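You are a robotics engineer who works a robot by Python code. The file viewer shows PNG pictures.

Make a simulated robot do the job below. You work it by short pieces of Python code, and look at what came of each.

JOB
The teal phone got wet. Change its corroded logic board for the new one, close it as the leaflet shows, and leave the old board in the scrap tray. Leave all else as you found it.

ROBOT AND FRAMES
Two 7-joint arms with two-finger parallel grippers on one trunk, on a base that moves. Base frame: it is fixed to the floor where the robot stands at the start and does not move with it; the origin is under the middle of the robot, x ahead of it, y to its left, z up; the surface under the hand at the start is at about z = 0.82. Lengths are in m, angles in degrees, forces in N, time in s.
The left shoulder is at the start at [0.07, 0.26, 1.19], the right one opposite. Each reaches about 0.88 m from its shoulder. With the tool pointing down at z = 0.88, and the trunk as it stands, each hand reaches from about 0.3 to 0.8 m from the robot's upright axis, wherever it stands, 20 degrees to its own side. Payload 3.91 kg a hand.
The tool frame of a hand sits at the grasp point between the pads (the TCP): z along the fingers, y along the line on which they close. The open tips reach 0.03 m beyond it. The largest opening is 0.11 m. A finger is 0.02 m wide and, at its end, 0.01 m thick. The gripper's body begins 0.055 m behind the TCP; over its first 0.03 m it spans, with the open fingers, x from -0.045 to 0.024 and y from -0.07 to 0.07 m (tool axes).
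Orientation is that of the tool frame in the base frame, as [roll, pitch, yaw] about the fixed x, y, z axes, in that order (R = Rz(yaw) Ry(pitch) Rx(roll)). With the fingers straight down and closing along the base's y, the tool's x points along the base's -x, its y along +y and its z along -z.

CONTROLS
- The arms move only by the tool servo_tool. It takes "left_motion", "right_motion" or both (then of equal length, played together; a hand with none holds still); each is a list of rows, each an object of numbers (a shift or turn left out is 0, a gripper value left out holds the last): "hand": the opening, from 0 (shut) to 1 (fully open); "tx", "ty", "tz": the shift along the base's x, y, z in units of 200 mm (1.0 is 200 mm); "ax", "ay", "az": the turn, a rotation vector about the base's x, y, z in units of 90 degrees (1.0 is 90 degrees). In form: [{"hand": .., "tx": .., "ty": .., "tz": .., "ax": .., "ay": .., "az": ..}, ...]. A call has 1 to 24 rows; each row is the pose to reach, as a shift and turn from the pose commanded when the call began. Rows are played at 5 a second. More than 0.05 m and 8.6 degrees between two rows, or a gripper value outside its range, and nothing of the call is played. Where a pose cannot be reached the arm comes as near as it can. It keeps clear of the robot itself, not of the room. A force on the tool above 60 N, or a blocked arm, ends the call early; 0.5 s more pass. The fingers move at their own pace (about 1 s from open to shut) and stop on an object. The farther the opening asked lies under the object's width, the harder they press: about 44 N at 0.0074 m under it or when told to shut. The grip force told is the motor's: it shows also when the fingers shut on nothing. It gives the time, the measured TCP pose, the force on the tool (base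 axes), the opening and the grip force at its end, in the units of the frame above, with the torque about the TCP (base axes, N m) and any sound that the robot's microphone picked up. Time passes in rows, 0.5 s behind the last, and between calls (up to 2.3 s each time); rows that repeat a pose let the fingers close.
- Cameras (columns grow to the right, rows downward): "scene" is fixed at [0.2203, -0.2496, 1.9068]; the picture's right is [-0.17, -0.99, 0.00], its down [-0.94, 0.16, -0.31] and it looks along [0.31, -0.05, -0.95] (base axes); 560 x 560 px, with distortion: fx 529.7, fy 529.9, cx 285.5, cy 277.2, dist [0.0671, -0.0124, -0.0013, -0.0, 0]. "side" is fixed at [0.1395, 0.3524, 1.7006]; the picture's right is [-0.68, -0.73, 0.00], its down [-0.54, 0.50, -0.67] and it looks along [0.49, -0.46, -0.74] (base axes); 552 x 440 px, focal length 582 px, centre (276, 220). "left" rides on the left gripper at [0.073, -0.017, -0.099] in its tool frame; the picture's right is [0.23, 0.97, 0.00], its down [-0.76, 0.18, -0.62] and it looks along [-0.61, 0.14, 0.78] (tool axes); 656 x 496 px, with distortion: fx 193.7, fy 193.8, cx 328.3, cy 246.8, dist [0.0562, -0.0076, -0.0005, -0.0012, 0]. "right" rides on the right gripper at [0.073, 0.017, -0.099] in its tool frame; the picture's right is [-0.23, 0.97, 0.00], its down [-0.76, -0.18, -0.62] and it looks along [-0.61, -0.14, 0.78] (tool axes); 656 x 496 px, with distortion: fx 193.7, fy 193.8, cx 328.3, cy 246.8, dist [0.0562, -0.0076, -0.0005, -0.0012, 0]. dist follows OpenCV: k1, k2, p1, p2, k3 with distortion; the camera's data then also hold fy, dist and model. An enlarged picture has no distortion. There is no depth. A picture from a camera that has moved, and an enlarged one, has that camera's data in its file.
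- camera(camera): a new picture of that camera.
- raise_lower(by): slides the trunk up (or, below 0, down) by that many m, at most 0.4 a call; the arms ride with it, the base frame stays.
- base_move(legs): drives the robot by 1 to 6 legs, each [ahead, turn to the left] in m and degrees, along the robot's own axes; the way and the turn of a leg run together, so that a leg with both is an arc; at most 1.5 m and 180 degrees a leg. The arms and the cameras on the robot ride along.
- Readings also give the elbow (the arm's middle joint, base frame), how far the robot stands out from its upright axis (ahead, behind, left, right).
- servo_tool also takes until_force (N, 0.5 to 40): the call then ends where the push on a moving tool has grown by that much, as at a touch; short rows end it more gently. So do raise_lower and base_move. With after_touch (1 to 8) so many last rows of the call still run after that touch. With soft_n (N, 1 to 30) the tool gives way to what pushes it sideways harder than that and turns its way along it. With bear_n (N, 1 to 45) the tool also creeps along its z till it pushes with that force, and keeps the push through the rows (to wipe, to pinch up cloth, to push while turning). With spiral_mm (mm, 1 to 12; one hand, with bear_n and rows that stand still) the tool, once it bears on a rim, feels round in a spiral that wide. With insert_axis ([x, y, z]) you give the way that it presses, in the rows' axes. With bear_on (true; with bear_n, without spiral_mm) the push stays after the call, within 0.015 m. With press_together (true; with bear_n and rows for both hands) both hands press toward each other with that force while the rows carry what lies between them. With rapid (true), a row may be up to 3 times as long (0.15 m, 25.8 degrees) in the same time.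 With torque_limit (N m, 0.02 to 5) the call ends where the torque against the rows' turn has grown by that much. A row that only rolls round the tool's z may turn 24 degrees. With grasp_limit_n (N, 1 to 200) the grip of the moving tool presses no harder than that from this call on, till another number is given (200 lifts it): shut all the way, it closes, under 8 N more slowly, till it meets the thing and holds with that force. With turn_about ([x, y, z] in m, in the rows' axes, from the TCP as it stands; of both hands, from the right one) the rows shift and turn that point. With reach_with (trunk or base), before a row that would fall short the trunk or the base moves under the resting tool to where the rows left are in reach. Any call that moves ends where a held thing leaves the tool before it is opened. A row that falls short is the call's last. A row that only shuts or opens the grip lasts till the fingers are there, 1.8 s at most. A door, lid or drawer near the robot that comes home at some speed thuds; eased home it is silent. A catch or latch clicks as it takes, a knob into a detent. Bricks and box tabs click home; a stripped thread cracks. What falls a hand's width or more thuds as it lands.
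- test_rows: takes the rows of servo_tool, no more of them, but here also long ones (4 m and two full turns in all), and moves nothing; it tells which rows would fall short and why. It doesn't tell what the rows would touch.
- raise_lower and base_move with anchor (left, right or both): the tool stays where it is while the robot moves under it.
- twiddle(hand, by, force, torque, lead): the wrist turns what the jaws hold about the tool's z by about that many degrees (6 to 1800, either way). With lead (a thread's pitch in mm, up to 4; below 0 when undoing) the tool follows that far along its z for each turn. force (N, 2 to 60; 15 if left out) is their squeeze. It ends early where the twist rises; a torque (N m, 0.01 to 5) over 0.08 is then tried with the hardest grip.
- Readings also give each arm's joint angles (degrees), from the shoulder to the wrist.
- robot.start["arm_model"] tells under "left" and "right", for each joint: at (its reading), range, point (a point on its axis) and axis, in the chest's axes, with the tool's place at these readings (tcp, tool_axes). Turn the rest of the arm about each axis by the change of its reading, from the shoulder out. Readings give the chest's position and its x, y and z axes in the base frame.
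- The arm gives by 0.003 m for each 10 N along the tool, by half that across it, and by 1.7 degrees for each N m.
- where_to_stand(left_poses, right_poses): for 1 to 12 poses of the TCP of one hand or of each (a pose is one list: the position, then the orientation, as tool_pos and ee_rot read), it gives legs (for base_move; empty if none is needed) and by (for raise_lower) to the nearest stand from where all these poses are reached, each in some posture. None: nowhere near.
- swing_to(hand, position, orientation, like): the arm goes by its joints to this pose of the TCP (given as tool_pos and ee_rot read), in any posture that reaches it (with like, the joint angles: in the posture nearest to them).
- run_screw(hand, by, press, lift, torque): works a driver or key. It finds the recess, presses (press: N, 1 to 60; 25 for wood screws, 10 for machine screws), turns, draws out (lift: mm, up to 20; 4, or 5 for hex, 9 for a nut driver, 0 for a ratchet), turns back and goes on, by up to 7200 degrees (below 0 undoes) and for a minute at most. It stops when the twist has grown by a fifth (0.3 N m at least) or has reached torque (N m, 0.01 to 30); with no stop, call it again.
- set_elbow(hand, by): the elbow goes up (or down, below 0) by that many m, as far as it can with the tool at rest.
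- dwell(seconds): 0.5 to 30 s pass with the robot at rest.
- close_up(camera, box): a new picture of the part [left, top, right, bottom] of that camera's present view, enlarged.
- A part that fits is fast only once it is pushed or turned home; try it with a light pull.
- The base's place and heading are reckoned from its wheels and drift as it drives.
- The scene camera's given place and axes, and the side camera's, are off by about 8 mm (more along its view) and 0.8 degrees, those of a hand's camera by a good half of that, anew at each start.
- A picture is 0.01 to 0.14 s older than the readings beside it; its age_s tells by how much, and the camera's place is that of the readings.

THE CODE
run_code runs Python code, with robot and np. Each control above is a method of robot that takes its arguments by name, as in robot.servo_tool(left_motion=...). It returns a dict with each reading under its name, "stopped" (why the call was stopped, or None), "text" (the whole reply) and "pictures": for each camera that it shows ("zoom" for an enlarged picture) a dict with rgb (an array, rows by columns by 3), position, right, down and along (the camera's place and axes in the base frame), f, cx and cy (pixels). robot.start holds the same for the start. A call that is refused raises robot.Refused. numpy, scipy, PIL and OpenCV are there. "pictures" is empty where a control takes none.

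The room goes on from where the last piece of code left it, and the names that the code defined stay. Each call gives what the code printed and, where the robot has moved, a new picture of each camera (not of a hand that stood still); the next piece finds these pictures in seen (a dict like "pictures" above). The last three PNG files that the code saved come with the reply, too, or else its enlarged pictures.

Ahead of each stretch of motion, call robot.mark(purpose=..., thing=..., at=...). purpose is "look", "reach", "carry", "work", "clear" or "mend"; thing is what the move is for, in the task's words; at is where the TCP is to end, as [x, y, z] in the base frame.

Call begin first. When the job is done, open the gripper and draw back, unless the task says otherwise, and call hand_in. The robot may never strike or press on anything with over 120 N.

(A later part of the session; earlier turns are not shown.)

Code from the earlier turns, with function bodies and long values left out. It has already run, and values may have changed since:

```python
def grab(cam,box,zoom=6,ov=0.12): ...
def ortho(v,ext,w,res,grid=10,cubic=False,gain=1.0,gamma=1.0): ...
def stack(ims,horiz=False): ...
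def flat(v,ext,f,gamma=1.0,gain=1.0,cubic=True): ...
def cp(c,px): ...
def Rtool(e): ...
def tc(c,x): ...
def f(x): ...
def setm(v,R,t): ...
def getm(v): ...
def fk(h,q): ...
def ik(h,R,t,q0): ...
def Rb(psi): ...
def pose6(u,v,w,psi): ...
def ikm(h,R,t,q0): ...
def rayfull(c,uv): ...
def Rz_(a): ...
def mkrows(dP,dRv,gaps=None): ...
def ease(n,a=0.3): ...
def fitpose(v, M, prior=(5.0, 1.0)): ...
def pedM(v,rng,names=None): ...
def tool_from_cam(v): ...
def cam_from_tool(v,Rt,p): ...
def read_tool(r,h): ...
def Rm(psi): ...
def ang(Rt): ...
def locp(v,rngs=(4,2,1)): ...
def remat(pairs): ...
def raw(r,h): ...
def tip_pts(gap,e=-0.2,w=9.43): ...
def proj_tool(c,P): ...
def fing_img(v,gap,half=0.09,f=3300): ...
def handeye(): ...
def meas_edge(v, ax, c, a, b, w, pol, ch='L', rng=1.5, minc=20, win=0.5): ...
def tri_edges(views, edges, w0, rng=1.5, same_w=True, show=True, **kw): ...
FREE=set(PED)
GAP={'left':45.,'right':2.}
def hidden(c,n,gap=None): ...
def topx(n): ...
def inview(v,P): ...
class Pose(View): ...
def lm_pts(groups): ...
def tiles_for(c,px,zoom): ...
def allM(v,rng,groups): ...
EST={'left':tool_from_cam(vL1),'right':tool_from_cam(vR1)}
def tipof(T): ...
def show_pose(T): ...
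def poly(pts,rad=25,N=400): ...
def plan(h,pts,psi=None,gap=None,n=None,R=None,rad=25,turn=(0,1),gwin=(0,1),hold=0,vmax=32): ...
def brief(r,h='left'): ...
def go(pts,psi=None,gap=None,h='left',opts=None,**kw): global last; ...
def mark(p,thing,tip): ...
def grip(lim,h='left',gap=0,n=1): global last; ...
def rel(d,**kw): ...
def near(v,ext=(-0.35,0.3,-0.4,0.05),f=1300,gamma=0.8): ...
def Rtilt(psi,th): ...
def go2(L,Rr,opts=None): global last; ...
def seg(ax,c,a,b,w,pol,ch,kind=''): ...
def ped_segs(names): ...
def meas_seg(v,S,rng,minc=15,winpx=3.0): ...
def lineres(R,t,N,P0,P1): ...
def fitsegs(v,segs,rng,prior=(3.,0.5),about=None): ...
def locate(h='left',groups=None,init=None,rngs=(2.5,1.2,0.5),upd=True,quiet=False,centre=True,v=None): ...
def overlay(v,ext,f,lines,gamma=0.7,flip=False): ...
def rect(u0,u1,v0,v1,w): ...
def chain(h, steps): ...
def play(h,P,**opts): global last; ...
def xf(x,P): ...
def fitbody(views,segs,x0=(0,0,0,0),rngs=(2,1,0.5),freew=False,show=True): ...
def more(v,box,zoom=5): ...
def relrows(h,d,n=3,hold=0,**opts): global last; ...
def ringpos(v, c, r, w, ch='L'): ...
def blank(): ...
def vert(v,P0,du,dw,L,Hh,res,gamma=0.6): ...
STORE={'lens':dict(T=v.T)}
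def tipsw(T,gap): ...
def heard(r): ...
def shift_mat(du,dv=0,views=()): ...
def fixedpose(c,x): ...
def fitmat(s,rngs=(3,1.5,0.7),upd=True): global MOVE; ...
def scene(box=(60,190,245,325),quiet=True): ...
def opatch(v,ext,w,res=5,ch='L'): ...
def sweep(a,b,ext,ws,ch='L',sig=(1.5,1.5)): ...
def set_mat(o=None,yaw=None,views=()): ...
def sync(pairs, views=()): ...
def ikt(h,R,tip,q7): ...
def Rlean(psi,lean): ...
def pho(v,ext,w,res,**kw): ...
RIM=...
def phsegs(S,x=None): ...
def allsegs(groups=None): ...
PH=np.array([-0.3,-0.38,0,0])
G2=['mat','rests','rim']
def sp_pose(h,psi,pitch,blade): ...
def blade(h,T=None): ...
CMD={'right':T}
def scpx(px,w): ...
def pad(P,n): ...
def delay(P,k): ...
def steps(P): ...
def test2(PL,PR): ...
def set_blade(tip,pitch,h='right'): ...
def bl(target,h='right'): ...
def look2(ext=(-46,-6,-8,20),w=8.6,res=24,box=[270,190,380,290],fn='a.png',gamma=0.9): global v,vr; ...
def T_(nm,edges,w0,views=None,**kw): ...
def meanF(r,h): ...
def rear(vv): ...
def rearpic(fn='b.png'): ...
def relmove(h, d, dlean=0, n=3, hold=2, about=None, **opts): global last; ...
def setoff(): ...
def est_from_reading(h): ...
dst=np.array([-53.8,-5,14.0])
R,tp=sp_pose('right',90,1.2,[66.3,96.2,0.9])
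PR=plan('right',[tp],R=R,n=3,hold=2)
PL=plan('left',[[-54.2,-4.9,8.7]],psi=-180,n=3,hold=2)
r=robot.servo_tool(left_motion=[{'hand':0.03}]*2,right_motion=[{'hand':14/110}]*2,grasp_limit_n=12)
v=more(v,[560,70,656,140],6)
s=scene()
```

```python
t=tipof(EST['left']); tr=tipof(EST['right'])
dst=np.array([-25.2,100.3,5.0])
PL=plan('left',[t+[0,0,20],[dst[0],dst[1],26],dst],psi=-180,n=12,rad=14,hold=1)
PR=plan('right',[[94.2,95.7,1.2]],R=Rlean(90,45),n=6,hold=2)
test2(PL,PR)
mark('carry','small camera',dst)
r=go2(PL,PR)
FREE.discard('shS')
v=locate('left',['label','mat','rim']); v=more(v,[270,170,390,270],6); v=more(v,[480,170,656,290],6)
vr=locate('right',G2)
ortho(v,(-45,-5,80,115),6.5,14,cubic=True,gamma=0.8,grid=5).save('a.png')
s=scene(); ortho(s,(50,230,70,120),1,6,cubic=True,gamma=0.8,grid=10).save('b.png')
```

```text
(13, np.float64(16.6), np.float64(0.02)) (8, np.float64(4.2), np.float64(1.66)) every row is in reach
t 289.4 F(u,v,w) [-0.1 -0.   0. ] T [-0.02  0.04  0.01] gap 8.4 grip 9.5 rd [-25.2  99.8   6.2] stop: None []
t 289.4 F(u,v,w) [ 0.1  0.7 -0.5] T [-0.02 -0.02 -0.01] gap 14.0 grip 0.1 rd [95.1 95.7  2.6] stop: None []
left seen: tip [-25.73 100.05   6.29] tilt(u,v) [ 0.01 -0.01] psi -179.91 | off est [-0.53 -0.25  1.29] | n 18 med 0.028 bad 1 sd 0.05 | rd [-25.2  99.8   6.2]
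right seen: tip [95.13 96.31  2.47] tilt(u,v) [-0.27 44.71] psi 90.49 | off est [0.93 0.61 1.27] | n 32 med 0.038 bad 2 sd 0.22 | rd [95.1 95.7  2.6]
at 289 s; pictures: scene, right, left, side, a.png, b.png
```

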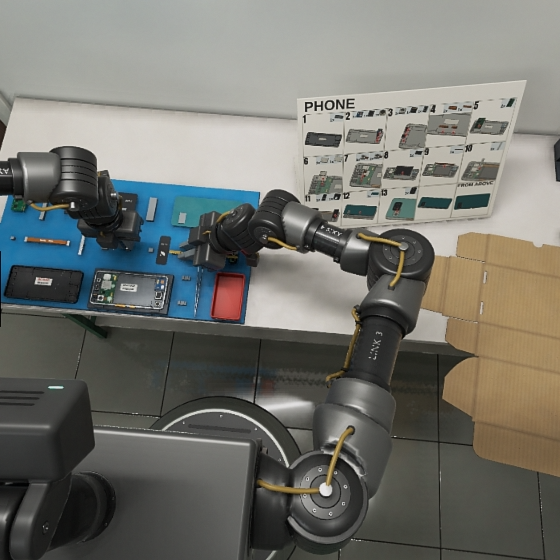

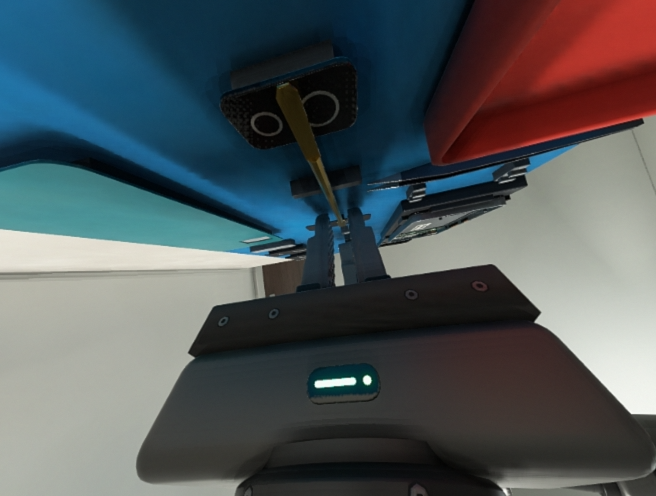

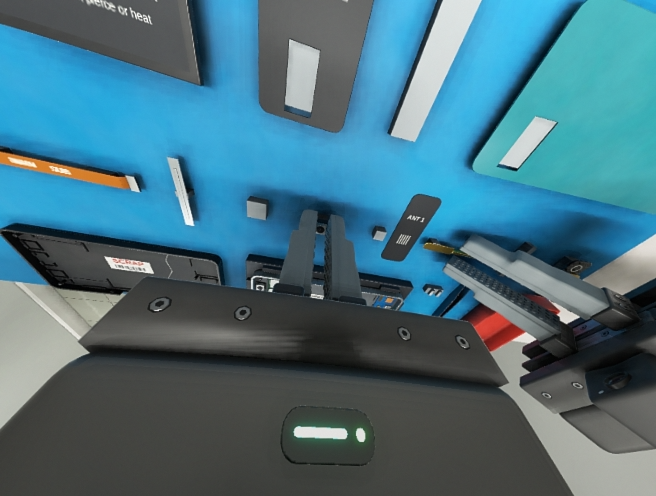

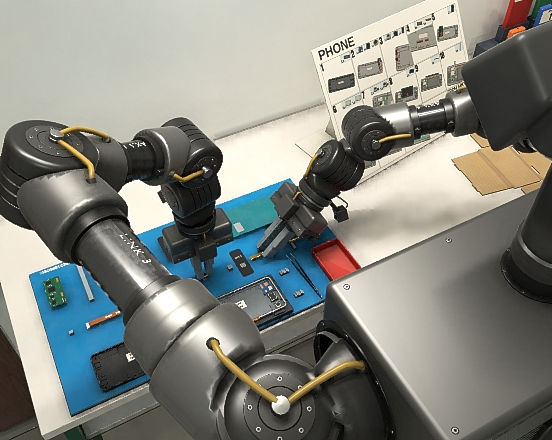

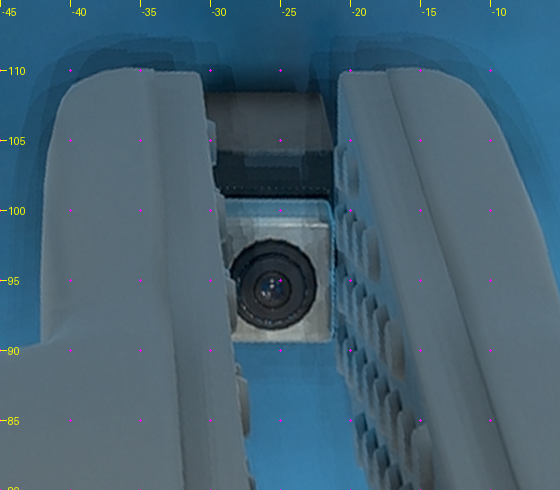

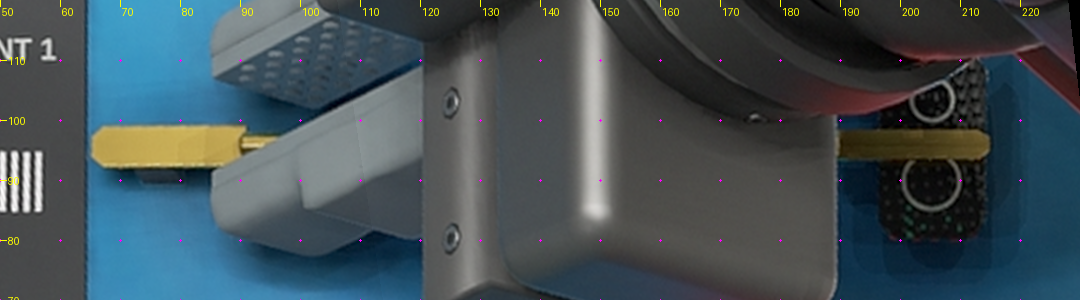

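```python
rl,TL=plan('left',[[-25.4,100.3,2.5]],psi=-180,n=3,hold=1); rl+=[dict(rl[-1],hand=15/110)]*3
rr,TR=plan('right',[[94.6,95.8,0.7]],R=Rlean(90,45),n=3,hold=1); rr+=[dict(rr[-1],hand=0)]*3
r=go2((rl,TL),(rr,TR),opts=dict(grasp_limit_n=200))
v=locate('left',['label','mat','rim']); v=more(v,[270,170,390,270],6); v=more(v,[400,200,520,290],6)
vr=locate('right',G2)
ortho(v,(-45,-5,80,115),3.8,14,cubic=True,gamma=0.8,grid=5).save('a.png')
s=scene(); stack([ortho(s,(55,115,80,112),0.7,14,cubic=True,gamma=0.8,grid=5),ortho(v,(55,115,80,112),0.7,14,cubic=True,gamma=0.8,grid=5)]).save('b.png')
STORE['camS']=EST['left']
```

```text
t 291.2 F(u,v,w) [-0.2 -0.1  0. ] T [0.02 0.01 0.  ] gap 14.9 grip 0.0 rd [-23.8 101.4   0.5] stop: None []
t 291.2 F(u,v,w) [-0.2  0.3 -0.3] T [-0.01  0.04  0.  ] gap 2.7 grip 43.9 rd [93.8 94.6  0.7] stop: None []
left seen: tip [-25.55 100.98   1.49] tilt(u,v) [-0.11  0.2 ] psi 179.84 | off est [-0.15  0.68 -1.01] | n 19 med 0.021 bad 0 sd 0.05 | rd [-23.8 101.4   0.5]
right seen: tip [94.94 95.37  1.02] tilt(u,v) [ 0.01 44.88] psi 90.12 | off est [ 0.34 -0.43  0.32] | n 30 med 0.041 bad 0 sd 0.22 | rd [93.8 94.6  0.7]
at 292 s; pictures: scene, right, left, side, a.png, b.png
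```

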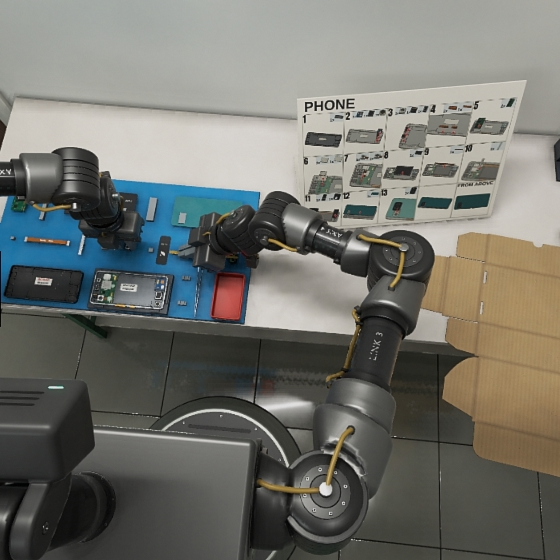

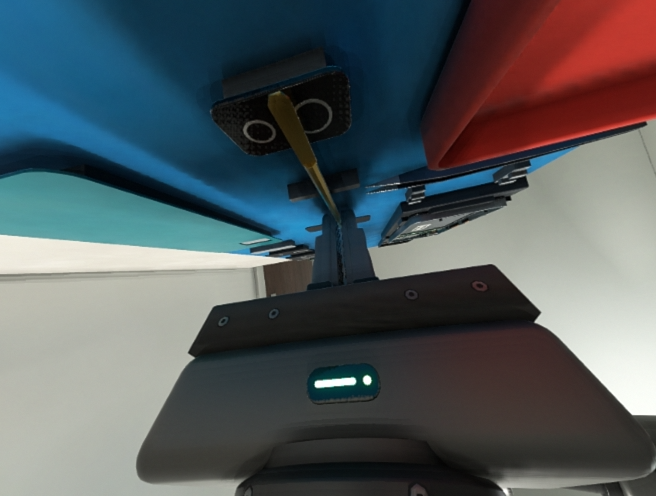

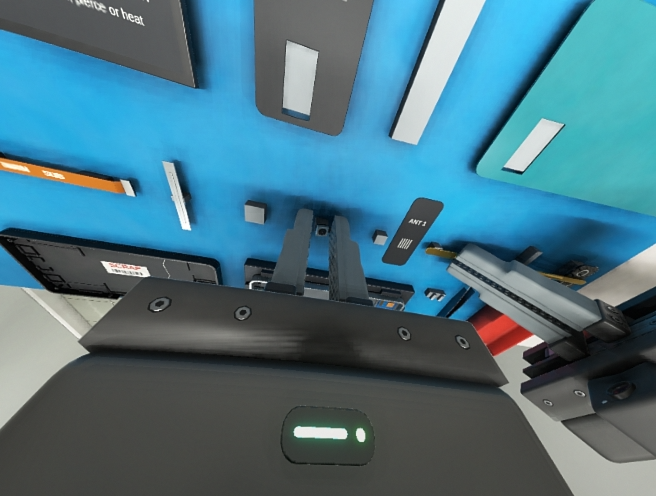

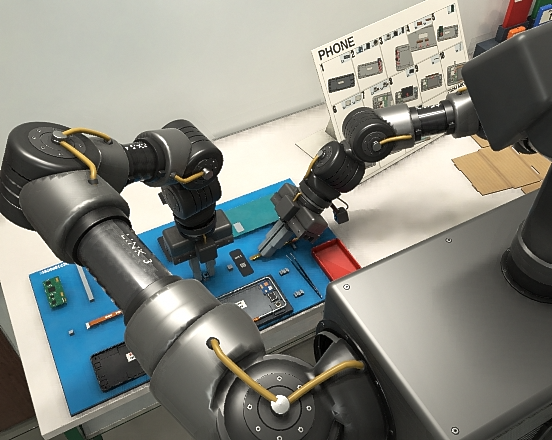

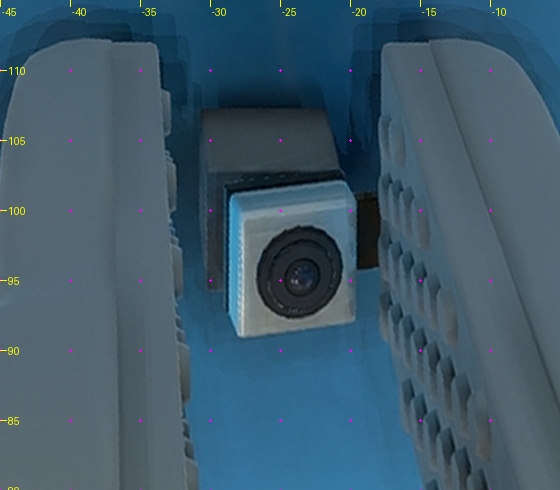

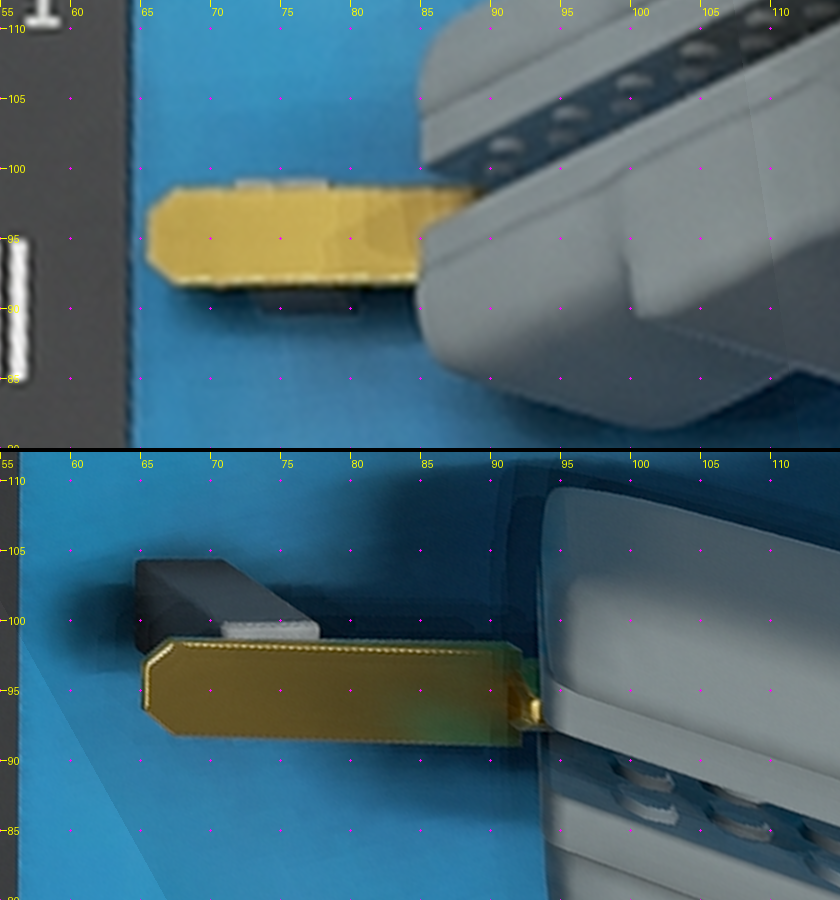

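```python
set_blade([65.4,95.3,0.55],1.1); vr_ref=grab('right',[250,60,340,130],6); SPR2=EST['right']
def rearpic(fn='b.png'):
    w_=grab('right',[250,60,340,130],6); stack([flat(vr_ref,(-0.38,-0.08,-0.92,-0.6),1500),flat(w_,(-0.38,-0.08,-0.92,-0.6),1500)],True).save(fn); return w_
t=tipof(EST['left'])
dst=np.array([-56.0,-17.6,13.5])
mark('reach','large camera',dst)
r=go([t+[0,0,24],[dst[0],dst[1],26],dst],psi=-180,gap=15,n=12,rad=12,hold=2)
v=locate('left',['label','mat','rim']); v=more(v,[270,170,390,270],6); x=fitbody([v],RIM,PH)
ortho(v,(-78,-28,-38,10),11,16,cubic=True,gamma=0.8,grid=5).save('a.png')
s=scene(); ortho(s,(-45,-5,80,115),3.8,14,cubic=True,gamma=0.8,grid=5).save('b.png')
```

```text
{'B': array([-20.5956,   0.0494,  51.179 ]), 'AX': array([-0.6949,  0.    ,  0.7191])}
t 294.9 F(u,v,w) [-0.3  0.1 -0.2] T [0.03 0.02 0.03] gap 14.9 grip 0.0 rd [-56.1 -18.8  15. ] stop: None []
left seen: tip [-56.91 -18.52  14.05] tilt(u,v) [0.02 0.38] psi 179.82 | off est [-0.91 -0.92  0.55] | n 37 med 0.134 bad 6 sd 0.06 | rd [-56.1 -18.8  15. ]
body [-0.75 -0.04 -0.09 -0.  ] sd [0.04 0.05 0.05 0.  ] n 24 res [(0, 0, 0.19), (0, 2, 0.17), (0, 3, 0.16), (0, 23, -0.16), (0, 24, -0.15), (0, 27, 0.16), (0, 28, 0.2)]
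at 295 s; pictures: scene, left, side, a.png, b.png
```

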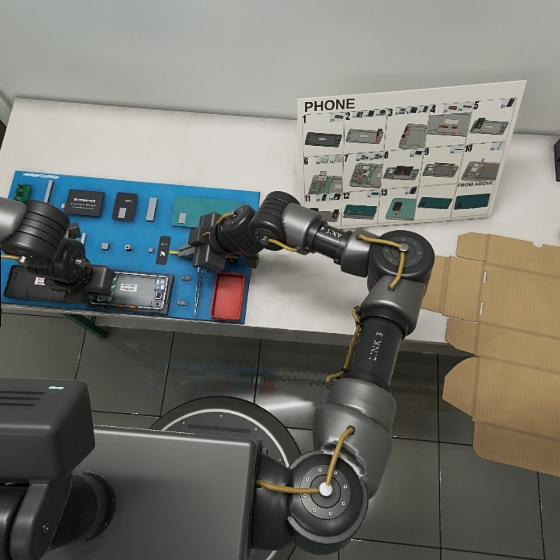

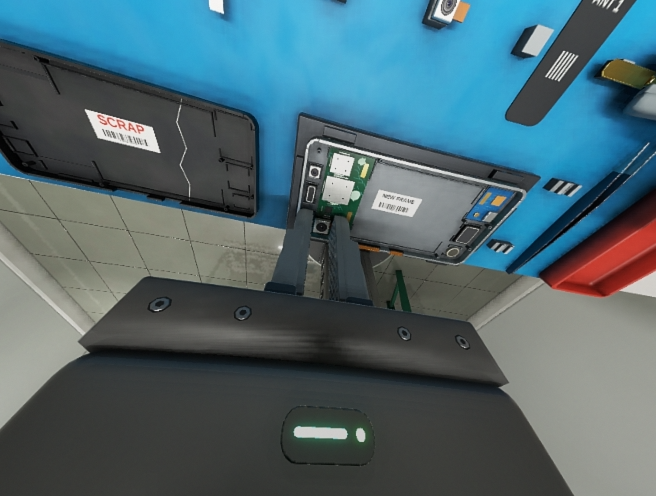

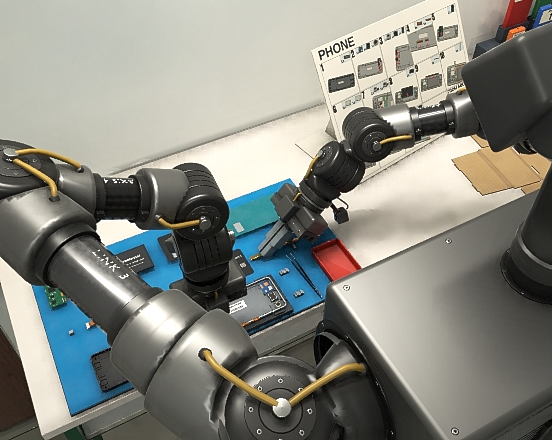

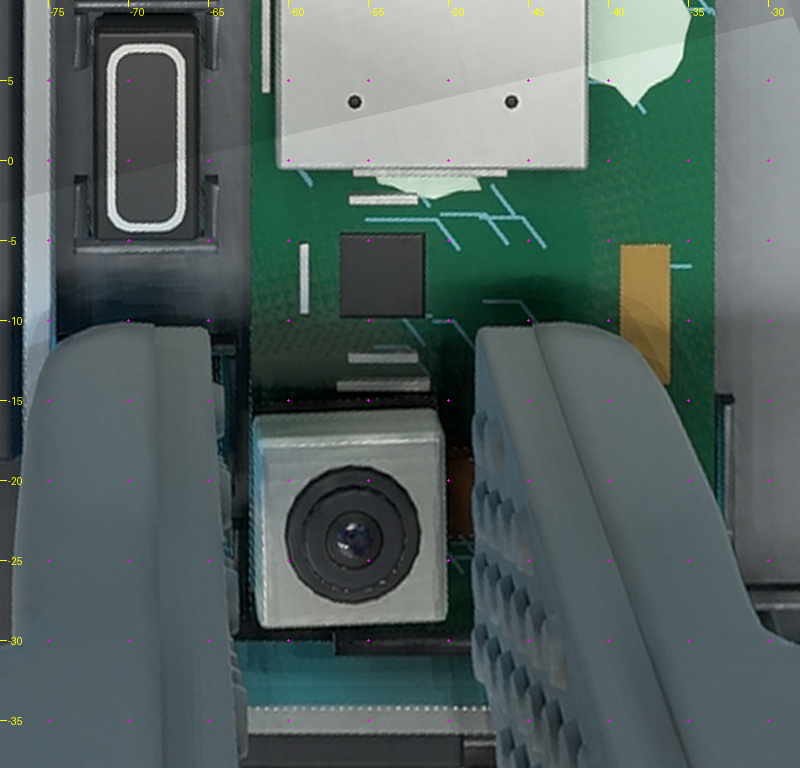

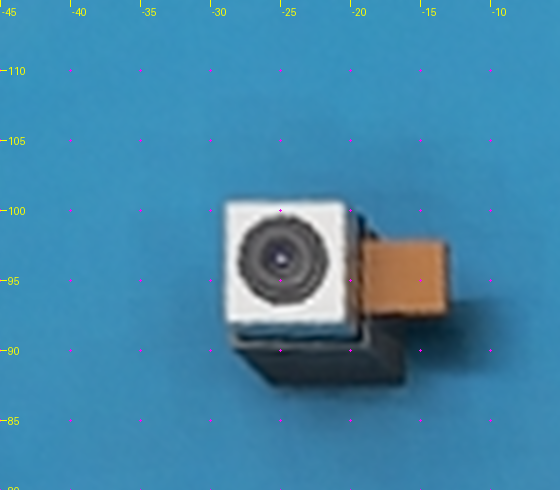

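```python
PH[:]=x; v=locate('left',['label','mat','rim']); x=fitbody([v],RIM,PH); PH[:]=x
r=go([[-55.8,-17.2,10.0]],psi=-180,n=3,hold=2); print(meanF(r,'left'))
v=locate('left',['label','mat','rim'])
t=tipof(EST['left'])
if 9.4<t[2]<10.45 and abs(t[0]+56)<1.0:
    r=grip(12,'left',gap=3.3,n=2); v=locate('left',['label','mat','rim'])
v=more(v,[270,170,390,270],6)
ortho(v,(-78,-28,-38,10),11,16,cubic=True,gamma=0.8,grid=5).save('a.png')
```

```text
left seen: tip [-56.99 -18.5   14.12] tilt(u,v) [-0.02  0.35] psi 179.82 | off est [-0.08  0.02  0.07] | n 39 med 0.090 bad 1 sd 0.04 | rd [-56.1 -18.8  15. ]
body [-0.79 -0.06 -0.11 -0.  ] sd [0.03 0.04 0.05 0.  ] n 24 res [(0, 0, 0.18), (0, 9, -0.19), (0, 10, -0.18), (0, 11, -0.16), (0, 28, 0.16)]
t 296.1 F(u,v,w) [-0.3  0.8  0.1] T [0.02 0.01 0.01] gap 14.9 grip 0.0 rd [-53.5 -16.6  10.6] stop: None []
[-0.2  -0.21 -0.19]
left seen: tip [-55.07 -16.49  10.24] tilt(u,v) [ 0.04 -0.19] psi 179.81 | off est [0.73 0.71 0.24] | n 38 med 0.084 bad 1 sd 0.04 | rd [-53.5 -16.6  10.6]
t 297.1 F(u,v,w) [0.5 0.1 0.6] T [ 0.02 -0.02  0.  ] gap 11.1 grip 15.0 rd [-53.6 -16.3  10.2] stop: None []
left seen: tip [-55.07 -16.14   9.84] tilt(u,v) [ 0.01 -0.19] psi -179.99 | off est [-0.    0.35 -0.4 ] | n 40 med 0.090 bad 1 sd 0.04 | rd [-53.6 -16.3  10.2]
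at 297 s; pictures: scene, left, side, a.png
```

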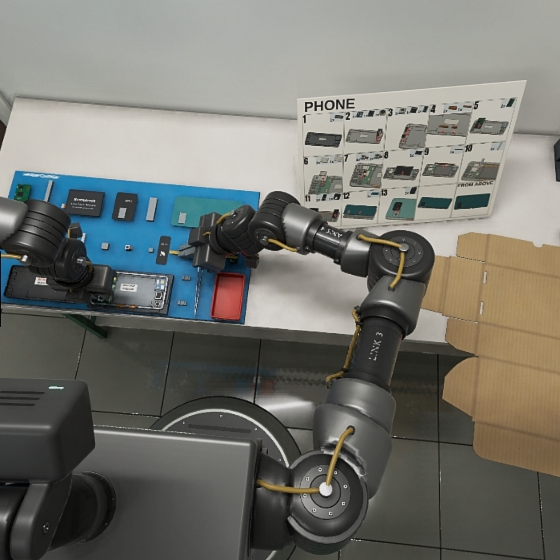

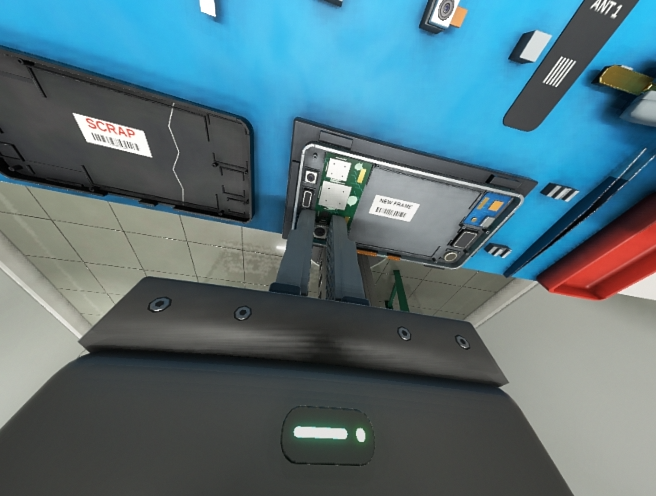

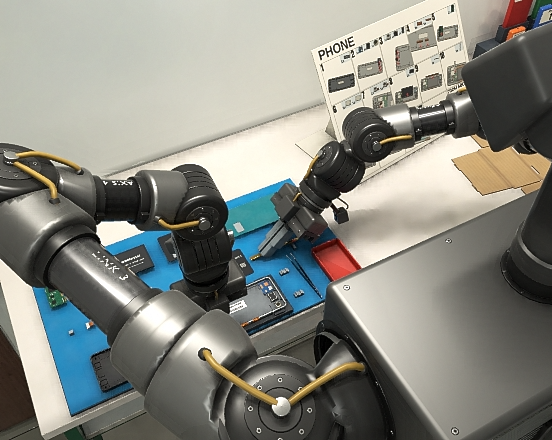

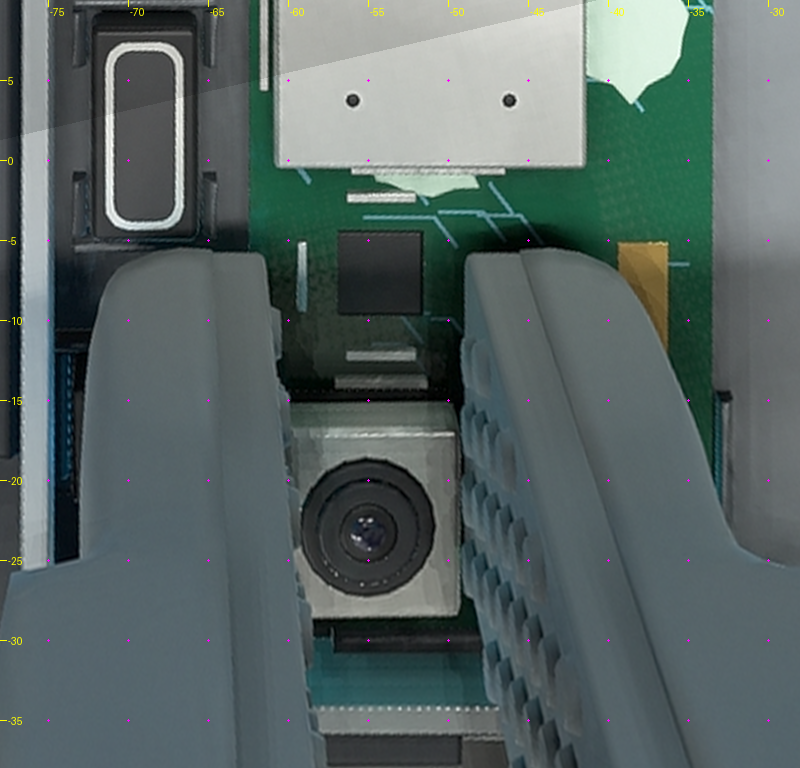

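```python
t=tipof(EST['left'])
dst=np.array([24.7,102.6,6.3])
P=plan('left',[t+[0,0,20],[dst[0],dst[1],28],dst],psi=-180,n=13,rad=14,hold=2)
print(robot.test_rows(left_motion=P[0])['text'][:300])
mark('carry','large camera',dst)
r=play('left',P)
FREE.discard('camL')
v=locate('left',['label','mat','rim']); v=more(v,[270,170,390,270],6)
ortho(v,(5,45,80,115),7.5,14,cubic=True,gamma=0.8,grid=5).save('a.png')
```

```text
every row is in reach
t 300.2 F(u,v,w) [ 0.2 -0.5  0.9] T [-0.02 -0.03  0.  ] gap 11.1 grip 15.1 rd [ 24.6 102.9   5.9] stop: None []
left seen: tip [ 24.92 102.73   6.37] tilt(u,v) [-0.2  -0.27] psi 179.99 | off est [0.22 0.13 0.07] | n 16 med 0.031 bad 2 sd 0.08 | rd [ 24.6 102.9   5.9]
at 300 s; pictures: scene, left, side, a.png
```

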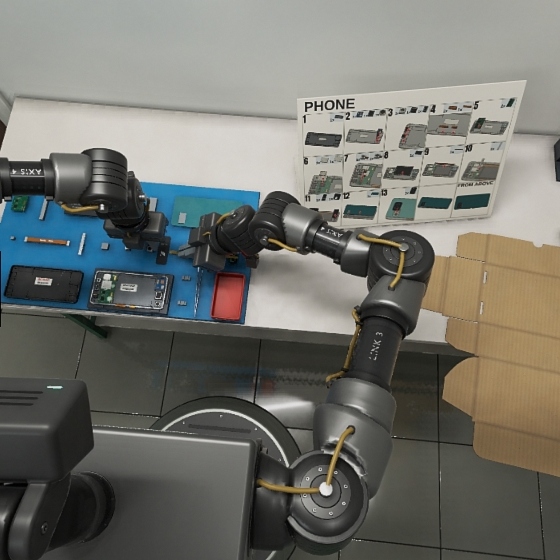

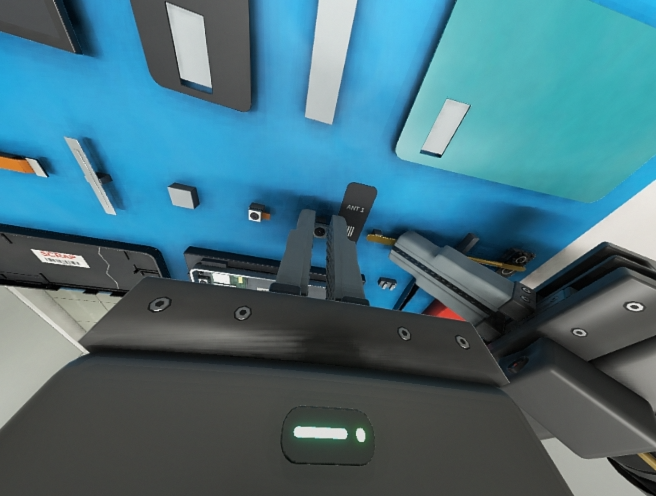

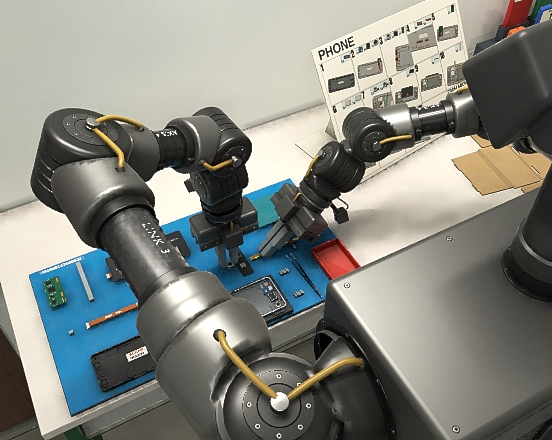

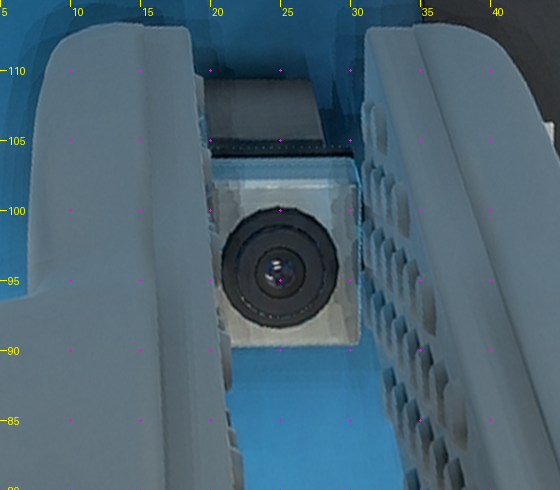

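```python
rl,TL=plan('left',[[24.8,102.6,3.5]],psi=-180,n=3,hold=1); rl+=[dict(rl[-1],hand=18/110)]*2
r=play('left',(rl,TL))
v=locate('left',['label','mat','rim']); v=more(v,[270,170,390,270],6); STORE['camL']=EST['left']
ortho(v,(5,45,80,115),4.2,14,cubic=True,gamma=0.8,grid=5).save('b.png')
t=tipof(EST['left']); tr=tipof(EST['right'])
dst=np.array([-54,-0.2,13.6])
PL=plan('left',[t+[0,0,26],[-54,-0.2,32],dst],psi=-90,gap=67,n=21,rad=14,turn=(0.08,0.95),gwin=(0.3,0.9),hold=2)
R,tp=sp_pose('right',90,9.5,[-38.2,6.5,9.5]); print(tp)
PR=delay(plan('right',[tr+[0,0,26],tp+[14,0,14],tp],R=R,n=12,rad=14,turn=(0.15,0.9),hold=1),11)
test2(PL,PR)
```

```text
t 301.7 F(u,v,w) [ 0.4 -0.1  0.4] T [-0.01  0.02  0.01] gap 18.2 grip 0.0 rd [ 25.  101.8   4.2] stop: None []
left seen: tip [ 25.18 102.02   3.39] tilt(u,v) [-0.1   0.21] psi 179.97 | off est [ 0.38 -0.58 -0.11] | n 18 med 0.026 bad 2 sd 0.07 | rd [ 25.  101.8   4.2]
[-9.0481  6.5494 14.2846]
(23, np.float64(11.1), np.float64(7.04)) (24, np.float64(20.0), np.float64(1.33)) every row is in reach
at 302 s; pictures: scene, left, side, b.png
```

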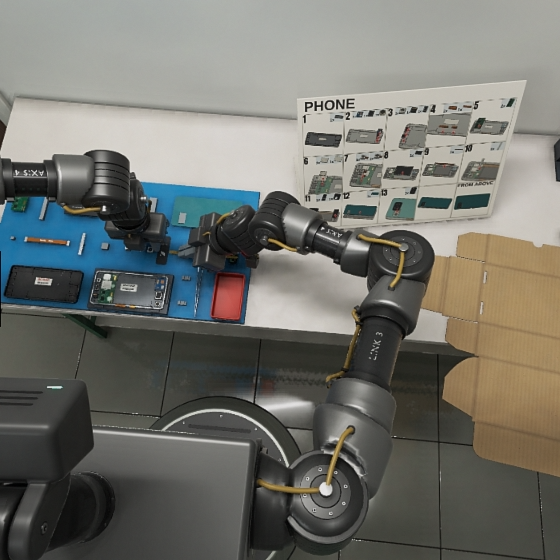

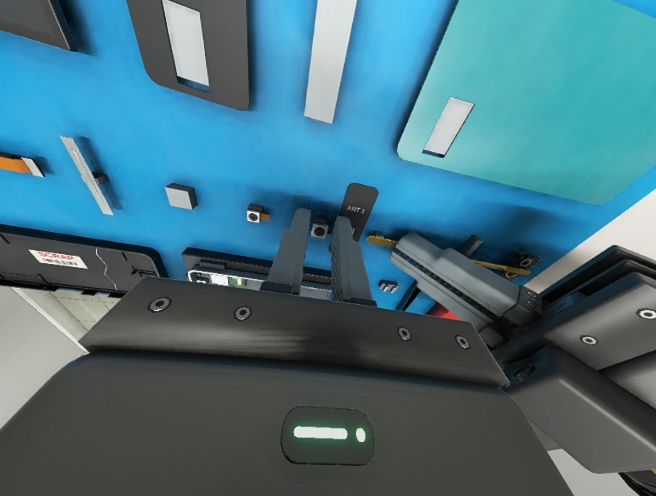

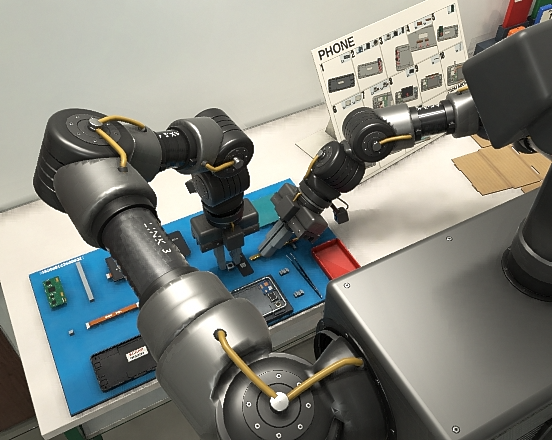

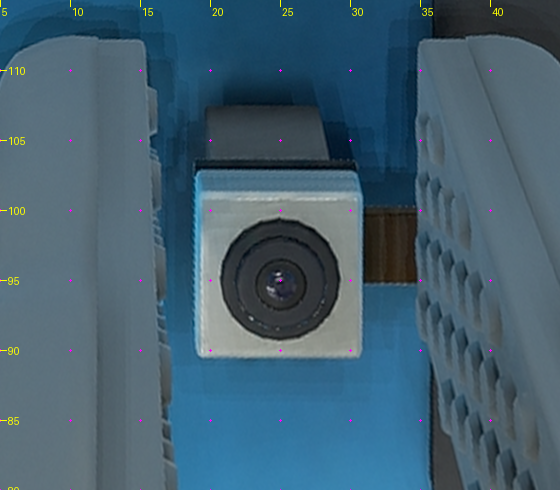

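```python
mark('reach','large shield, with the pry tool',tp)
r=go2(PL,PR)
look2(ext=(-66,-20,-4,32),w=7.85,res=22,box=[255,170,400,290]); x=fitbody([v],RIM,PH)
```

```text
t 306.8 F(u,v,w) [-0.1 -0.3 -0.3] T [ 0.   -0.01 -0.01] gap 67.3 grip 0.1 rd [-53.7   0.   12.8] stop: None []
t 306.8 F(u,v,w) [ 0.6 -0.   0.3] T [ 0.    0.   -0.01] gap 2.7 grip 44.2 rd [-8.8  6.1 14.7] stop: None []
left seen: tip [-54.42  -0.65  13.18] tilt(u,v) [ 0.07 -0.03] psi -89.97 | off est [-0.42 -0.45 -0.42] | n 26 med 0.051 bad 0 sd 0.14 | rd [-53.7   0.   12.8]
right seen: tip [-9.72  5.75 13.28] tilt(u,v) [ 0.44 36.36] psi 89.54 | off est [-0.67 -0.8  -1.  ] | n 35 med 0.055 bad 4 sd 0.05 | rd [-8.8  6.1 14.7]
blade [-38.86   5.99   8.44] in plane [-38.44   6.08]
body [-0.79 -0.1  -0.01 -0.  ] sd [0.04 0.05 0.12 0.  ] n 10 res []
at 307 s; pictures: scene, right, left, side, a.png
```

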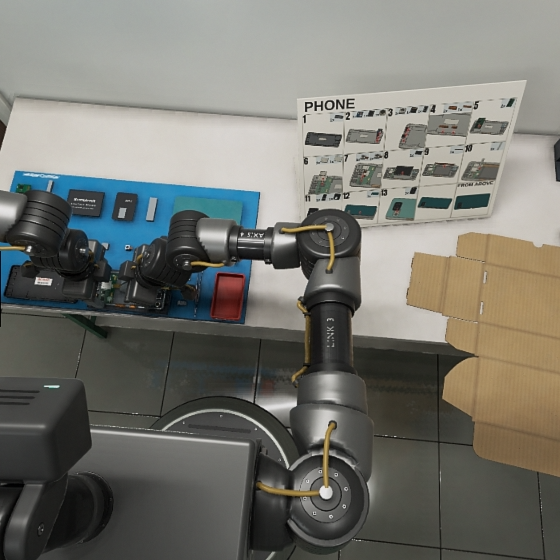

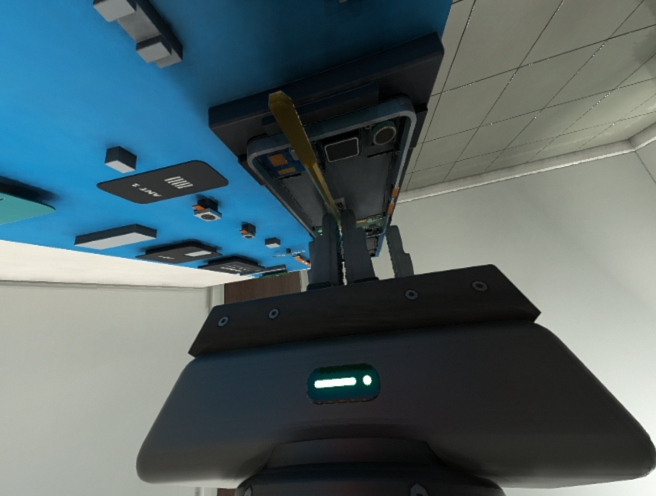

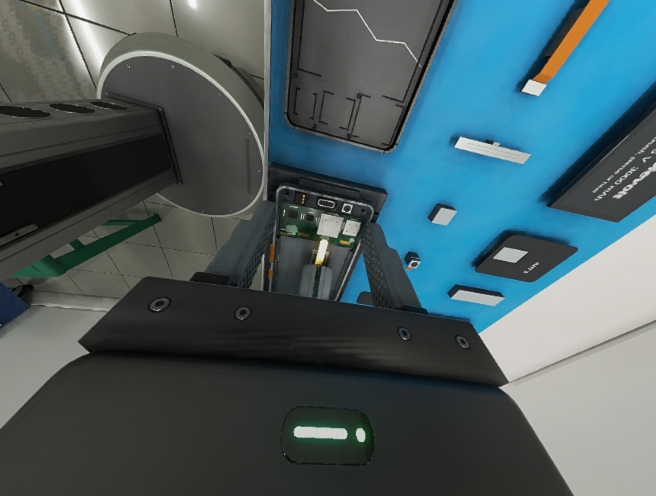

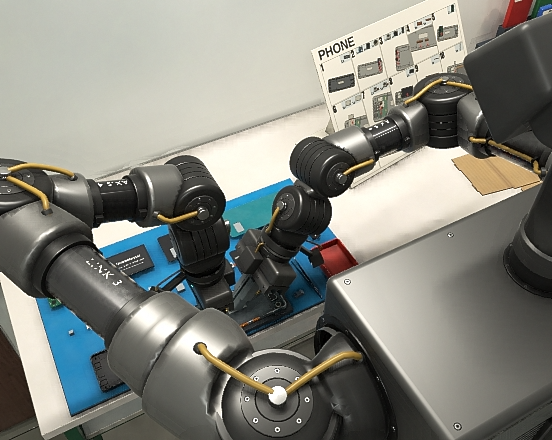

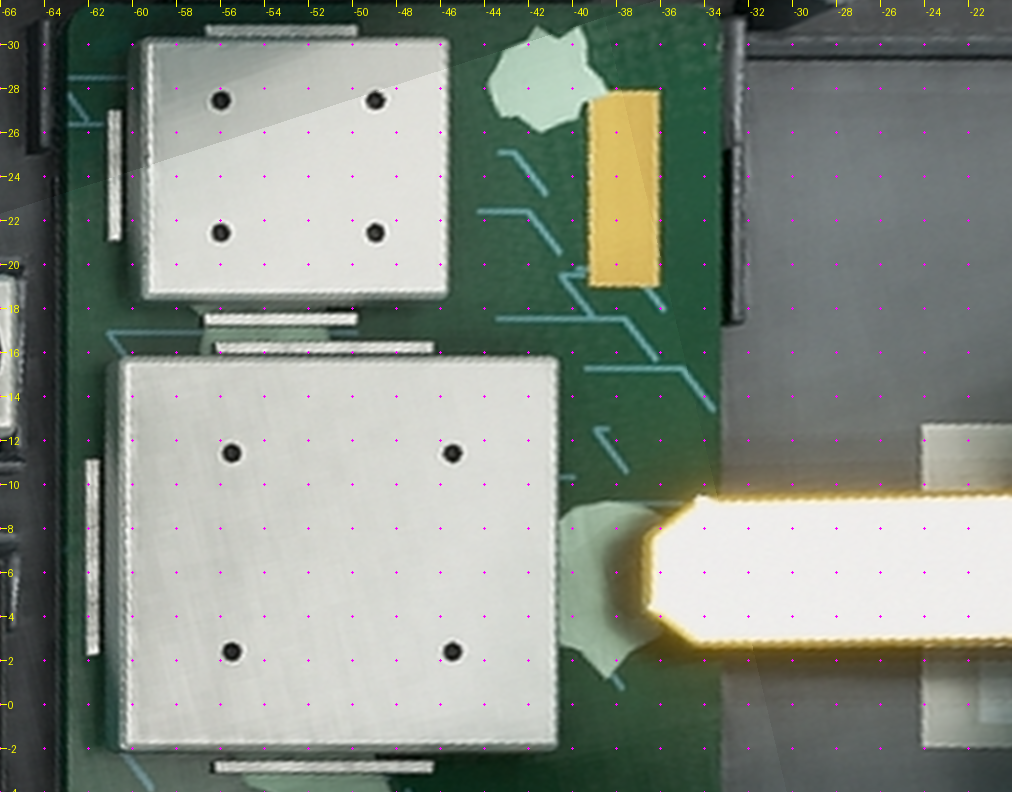

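```python
w_=rearpic('b.png')
s=scene(); stack([ortho(q,(-60,0,-8,20),9,14,cubic=True,gamma=0.8,grid=5) for q in (s,v)]).save('a.png')
for g in (['mat','rests'],['rim'],G2):
    q=locate('right',g,upd=False)
print(FREE)
```

```text
right seen: tip [-9.21  5.37 13.51] tilt(u,v) [ 0.39 36.33] psi 89.57 | off est [ 0.51 -0.38  0.23] | n 20 med 0.050 bad 0 sd 0.10 | rd [-8.8  6.1 14.7]
right seen: tip [-9.72  5.77 13.25] tilt(u,v) [ 0.43 36.31] psi 89.55 | off est [ 0.    0.02 -0.04] | n 27 med 0.040 bad 0 sd 0.05 | rd [-8.8  6.1 14.7]
right seen: tip [-9.33  5.72 13.3 ] tilt(u,v) [ 0.39 36.39] psi 89.62 | off est [ 0.39 -0.03  0.02] | n 33 med 0.064 bad 3 sd 0.04 | rd [-8.8  6.1 14.7]
{'lcov', 'shL', 'a'}
at 307 s; pictures: b.png, a.png
```

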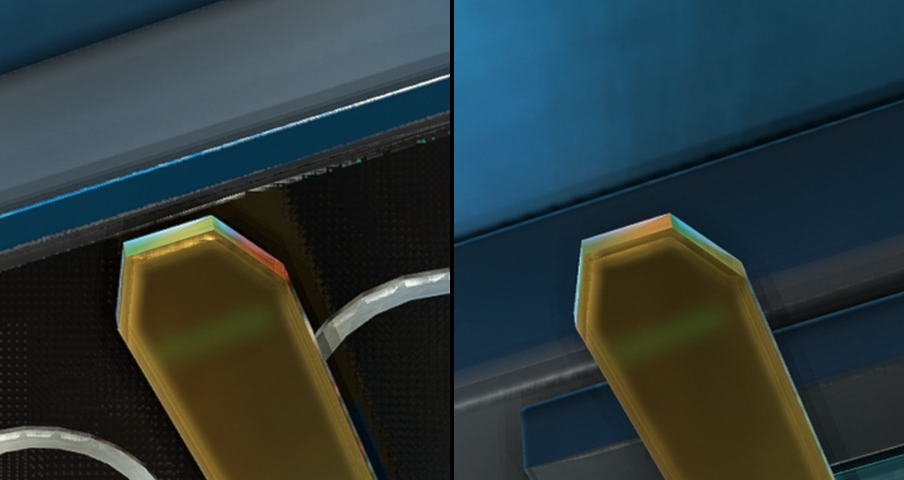

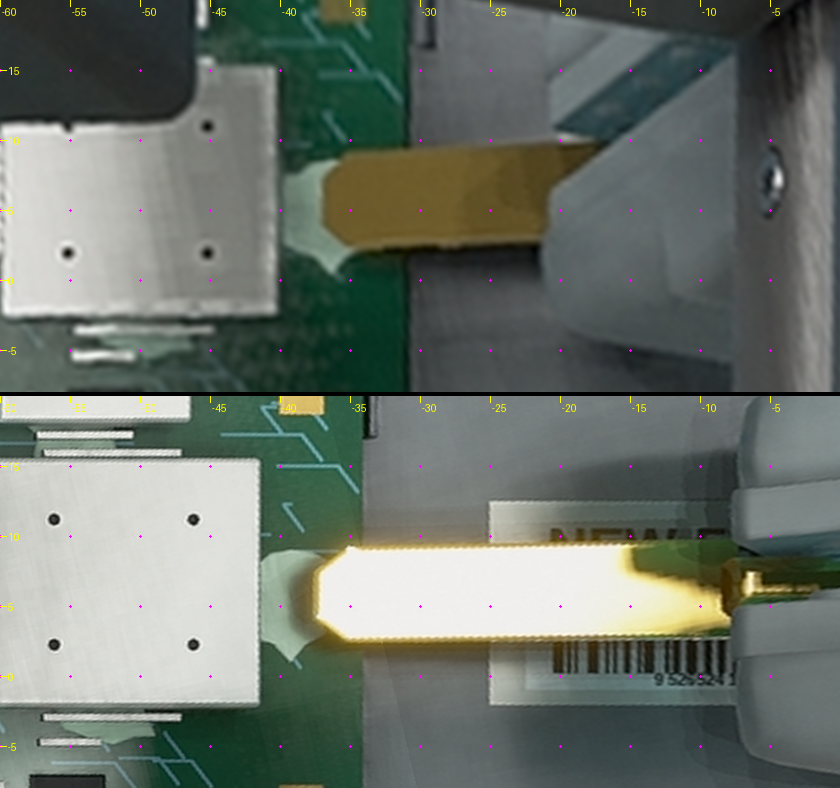

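```python
vr=locate('right',G2); set_blade([-37.15,5.9,8.6],9.6); setoff()
tr=tipof(EST['right']); t=tipof(EST['left'])
PR=chain('right',[dict(pts=[tr+[-2.3,0.7,-1.8]],n=3),dict(pts=[tr+[-8.0,0.7,-2.1]],n=3,hold=3)])
PL=plan('left',[[-55,-0.1,7.8]],psi=-90,n=4,hold=2)
mark('work','large shield, with the pry tool',tr+[-3.5,0.7,2])
r=go2(PL,PR); CMD['left']=PL[1]; print(meanF(r,'right'),meanF(r,'left')); est_from_reading('right'); est_from_reading('left')
look2(ext=(-66,-20,-4,32),w=7.85,res=22,box=[255,170,400,290])
```

```text
right seen: tip [-9.33  5.72 13.3 ] tilt(u,v) [ 0.39 36.4 ] psi 89.62 | off est [ 0.39 -0.03  0.01] | n 33 med 0.065 bad 3 sd 0.04 | rd [-8.8  6.1 14.7]
{'B': array([-19.607 ,   0.0598,  50.2887]), 'AX': array([-0.6947,  0.    ,  0.7193])}
t 308.7 F(u,v,w) [-3.4  0.1  4.7] T [-0.09  0.05 -0.04] gap 67.3 grip 0.0 rd [-53.4  -1.7  11.2] stop: None []
t 308.7 F(u,v,w) [11.1 -2.1  1.8] T [-0.03 -0.23  0.06] gap 2.7 grip 43.3 rd [-12.5   5.9  11.7] stop: None []
[11.39 -1.55  1.98] [-2.67  0.04  5.21]
left seen: tip [-54.04  -0.43  11.02] tilt(u,v) [0.06 0.2 ] psi -90.04 | off est [ 0.05  1.95 -0.56] | n 26 med 0.040 bad 0 sd 0.13 | rd [-53.4  -1.7  11.2]
right seen: tip [-13.16   6.78  11.45] tilt(u,v) [ 0.17 36.02] psi 89.67 | off est [-0.12  1.18  1.15] | n 33 med 0.075 bad 3 sd 0.05 | rd [-12.5   5.9  11.7]
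blade [-40.95   6.86   6.57] in plane [-41.83   6.66]
at 309 s; pictures: scene, right, side, a.png
```

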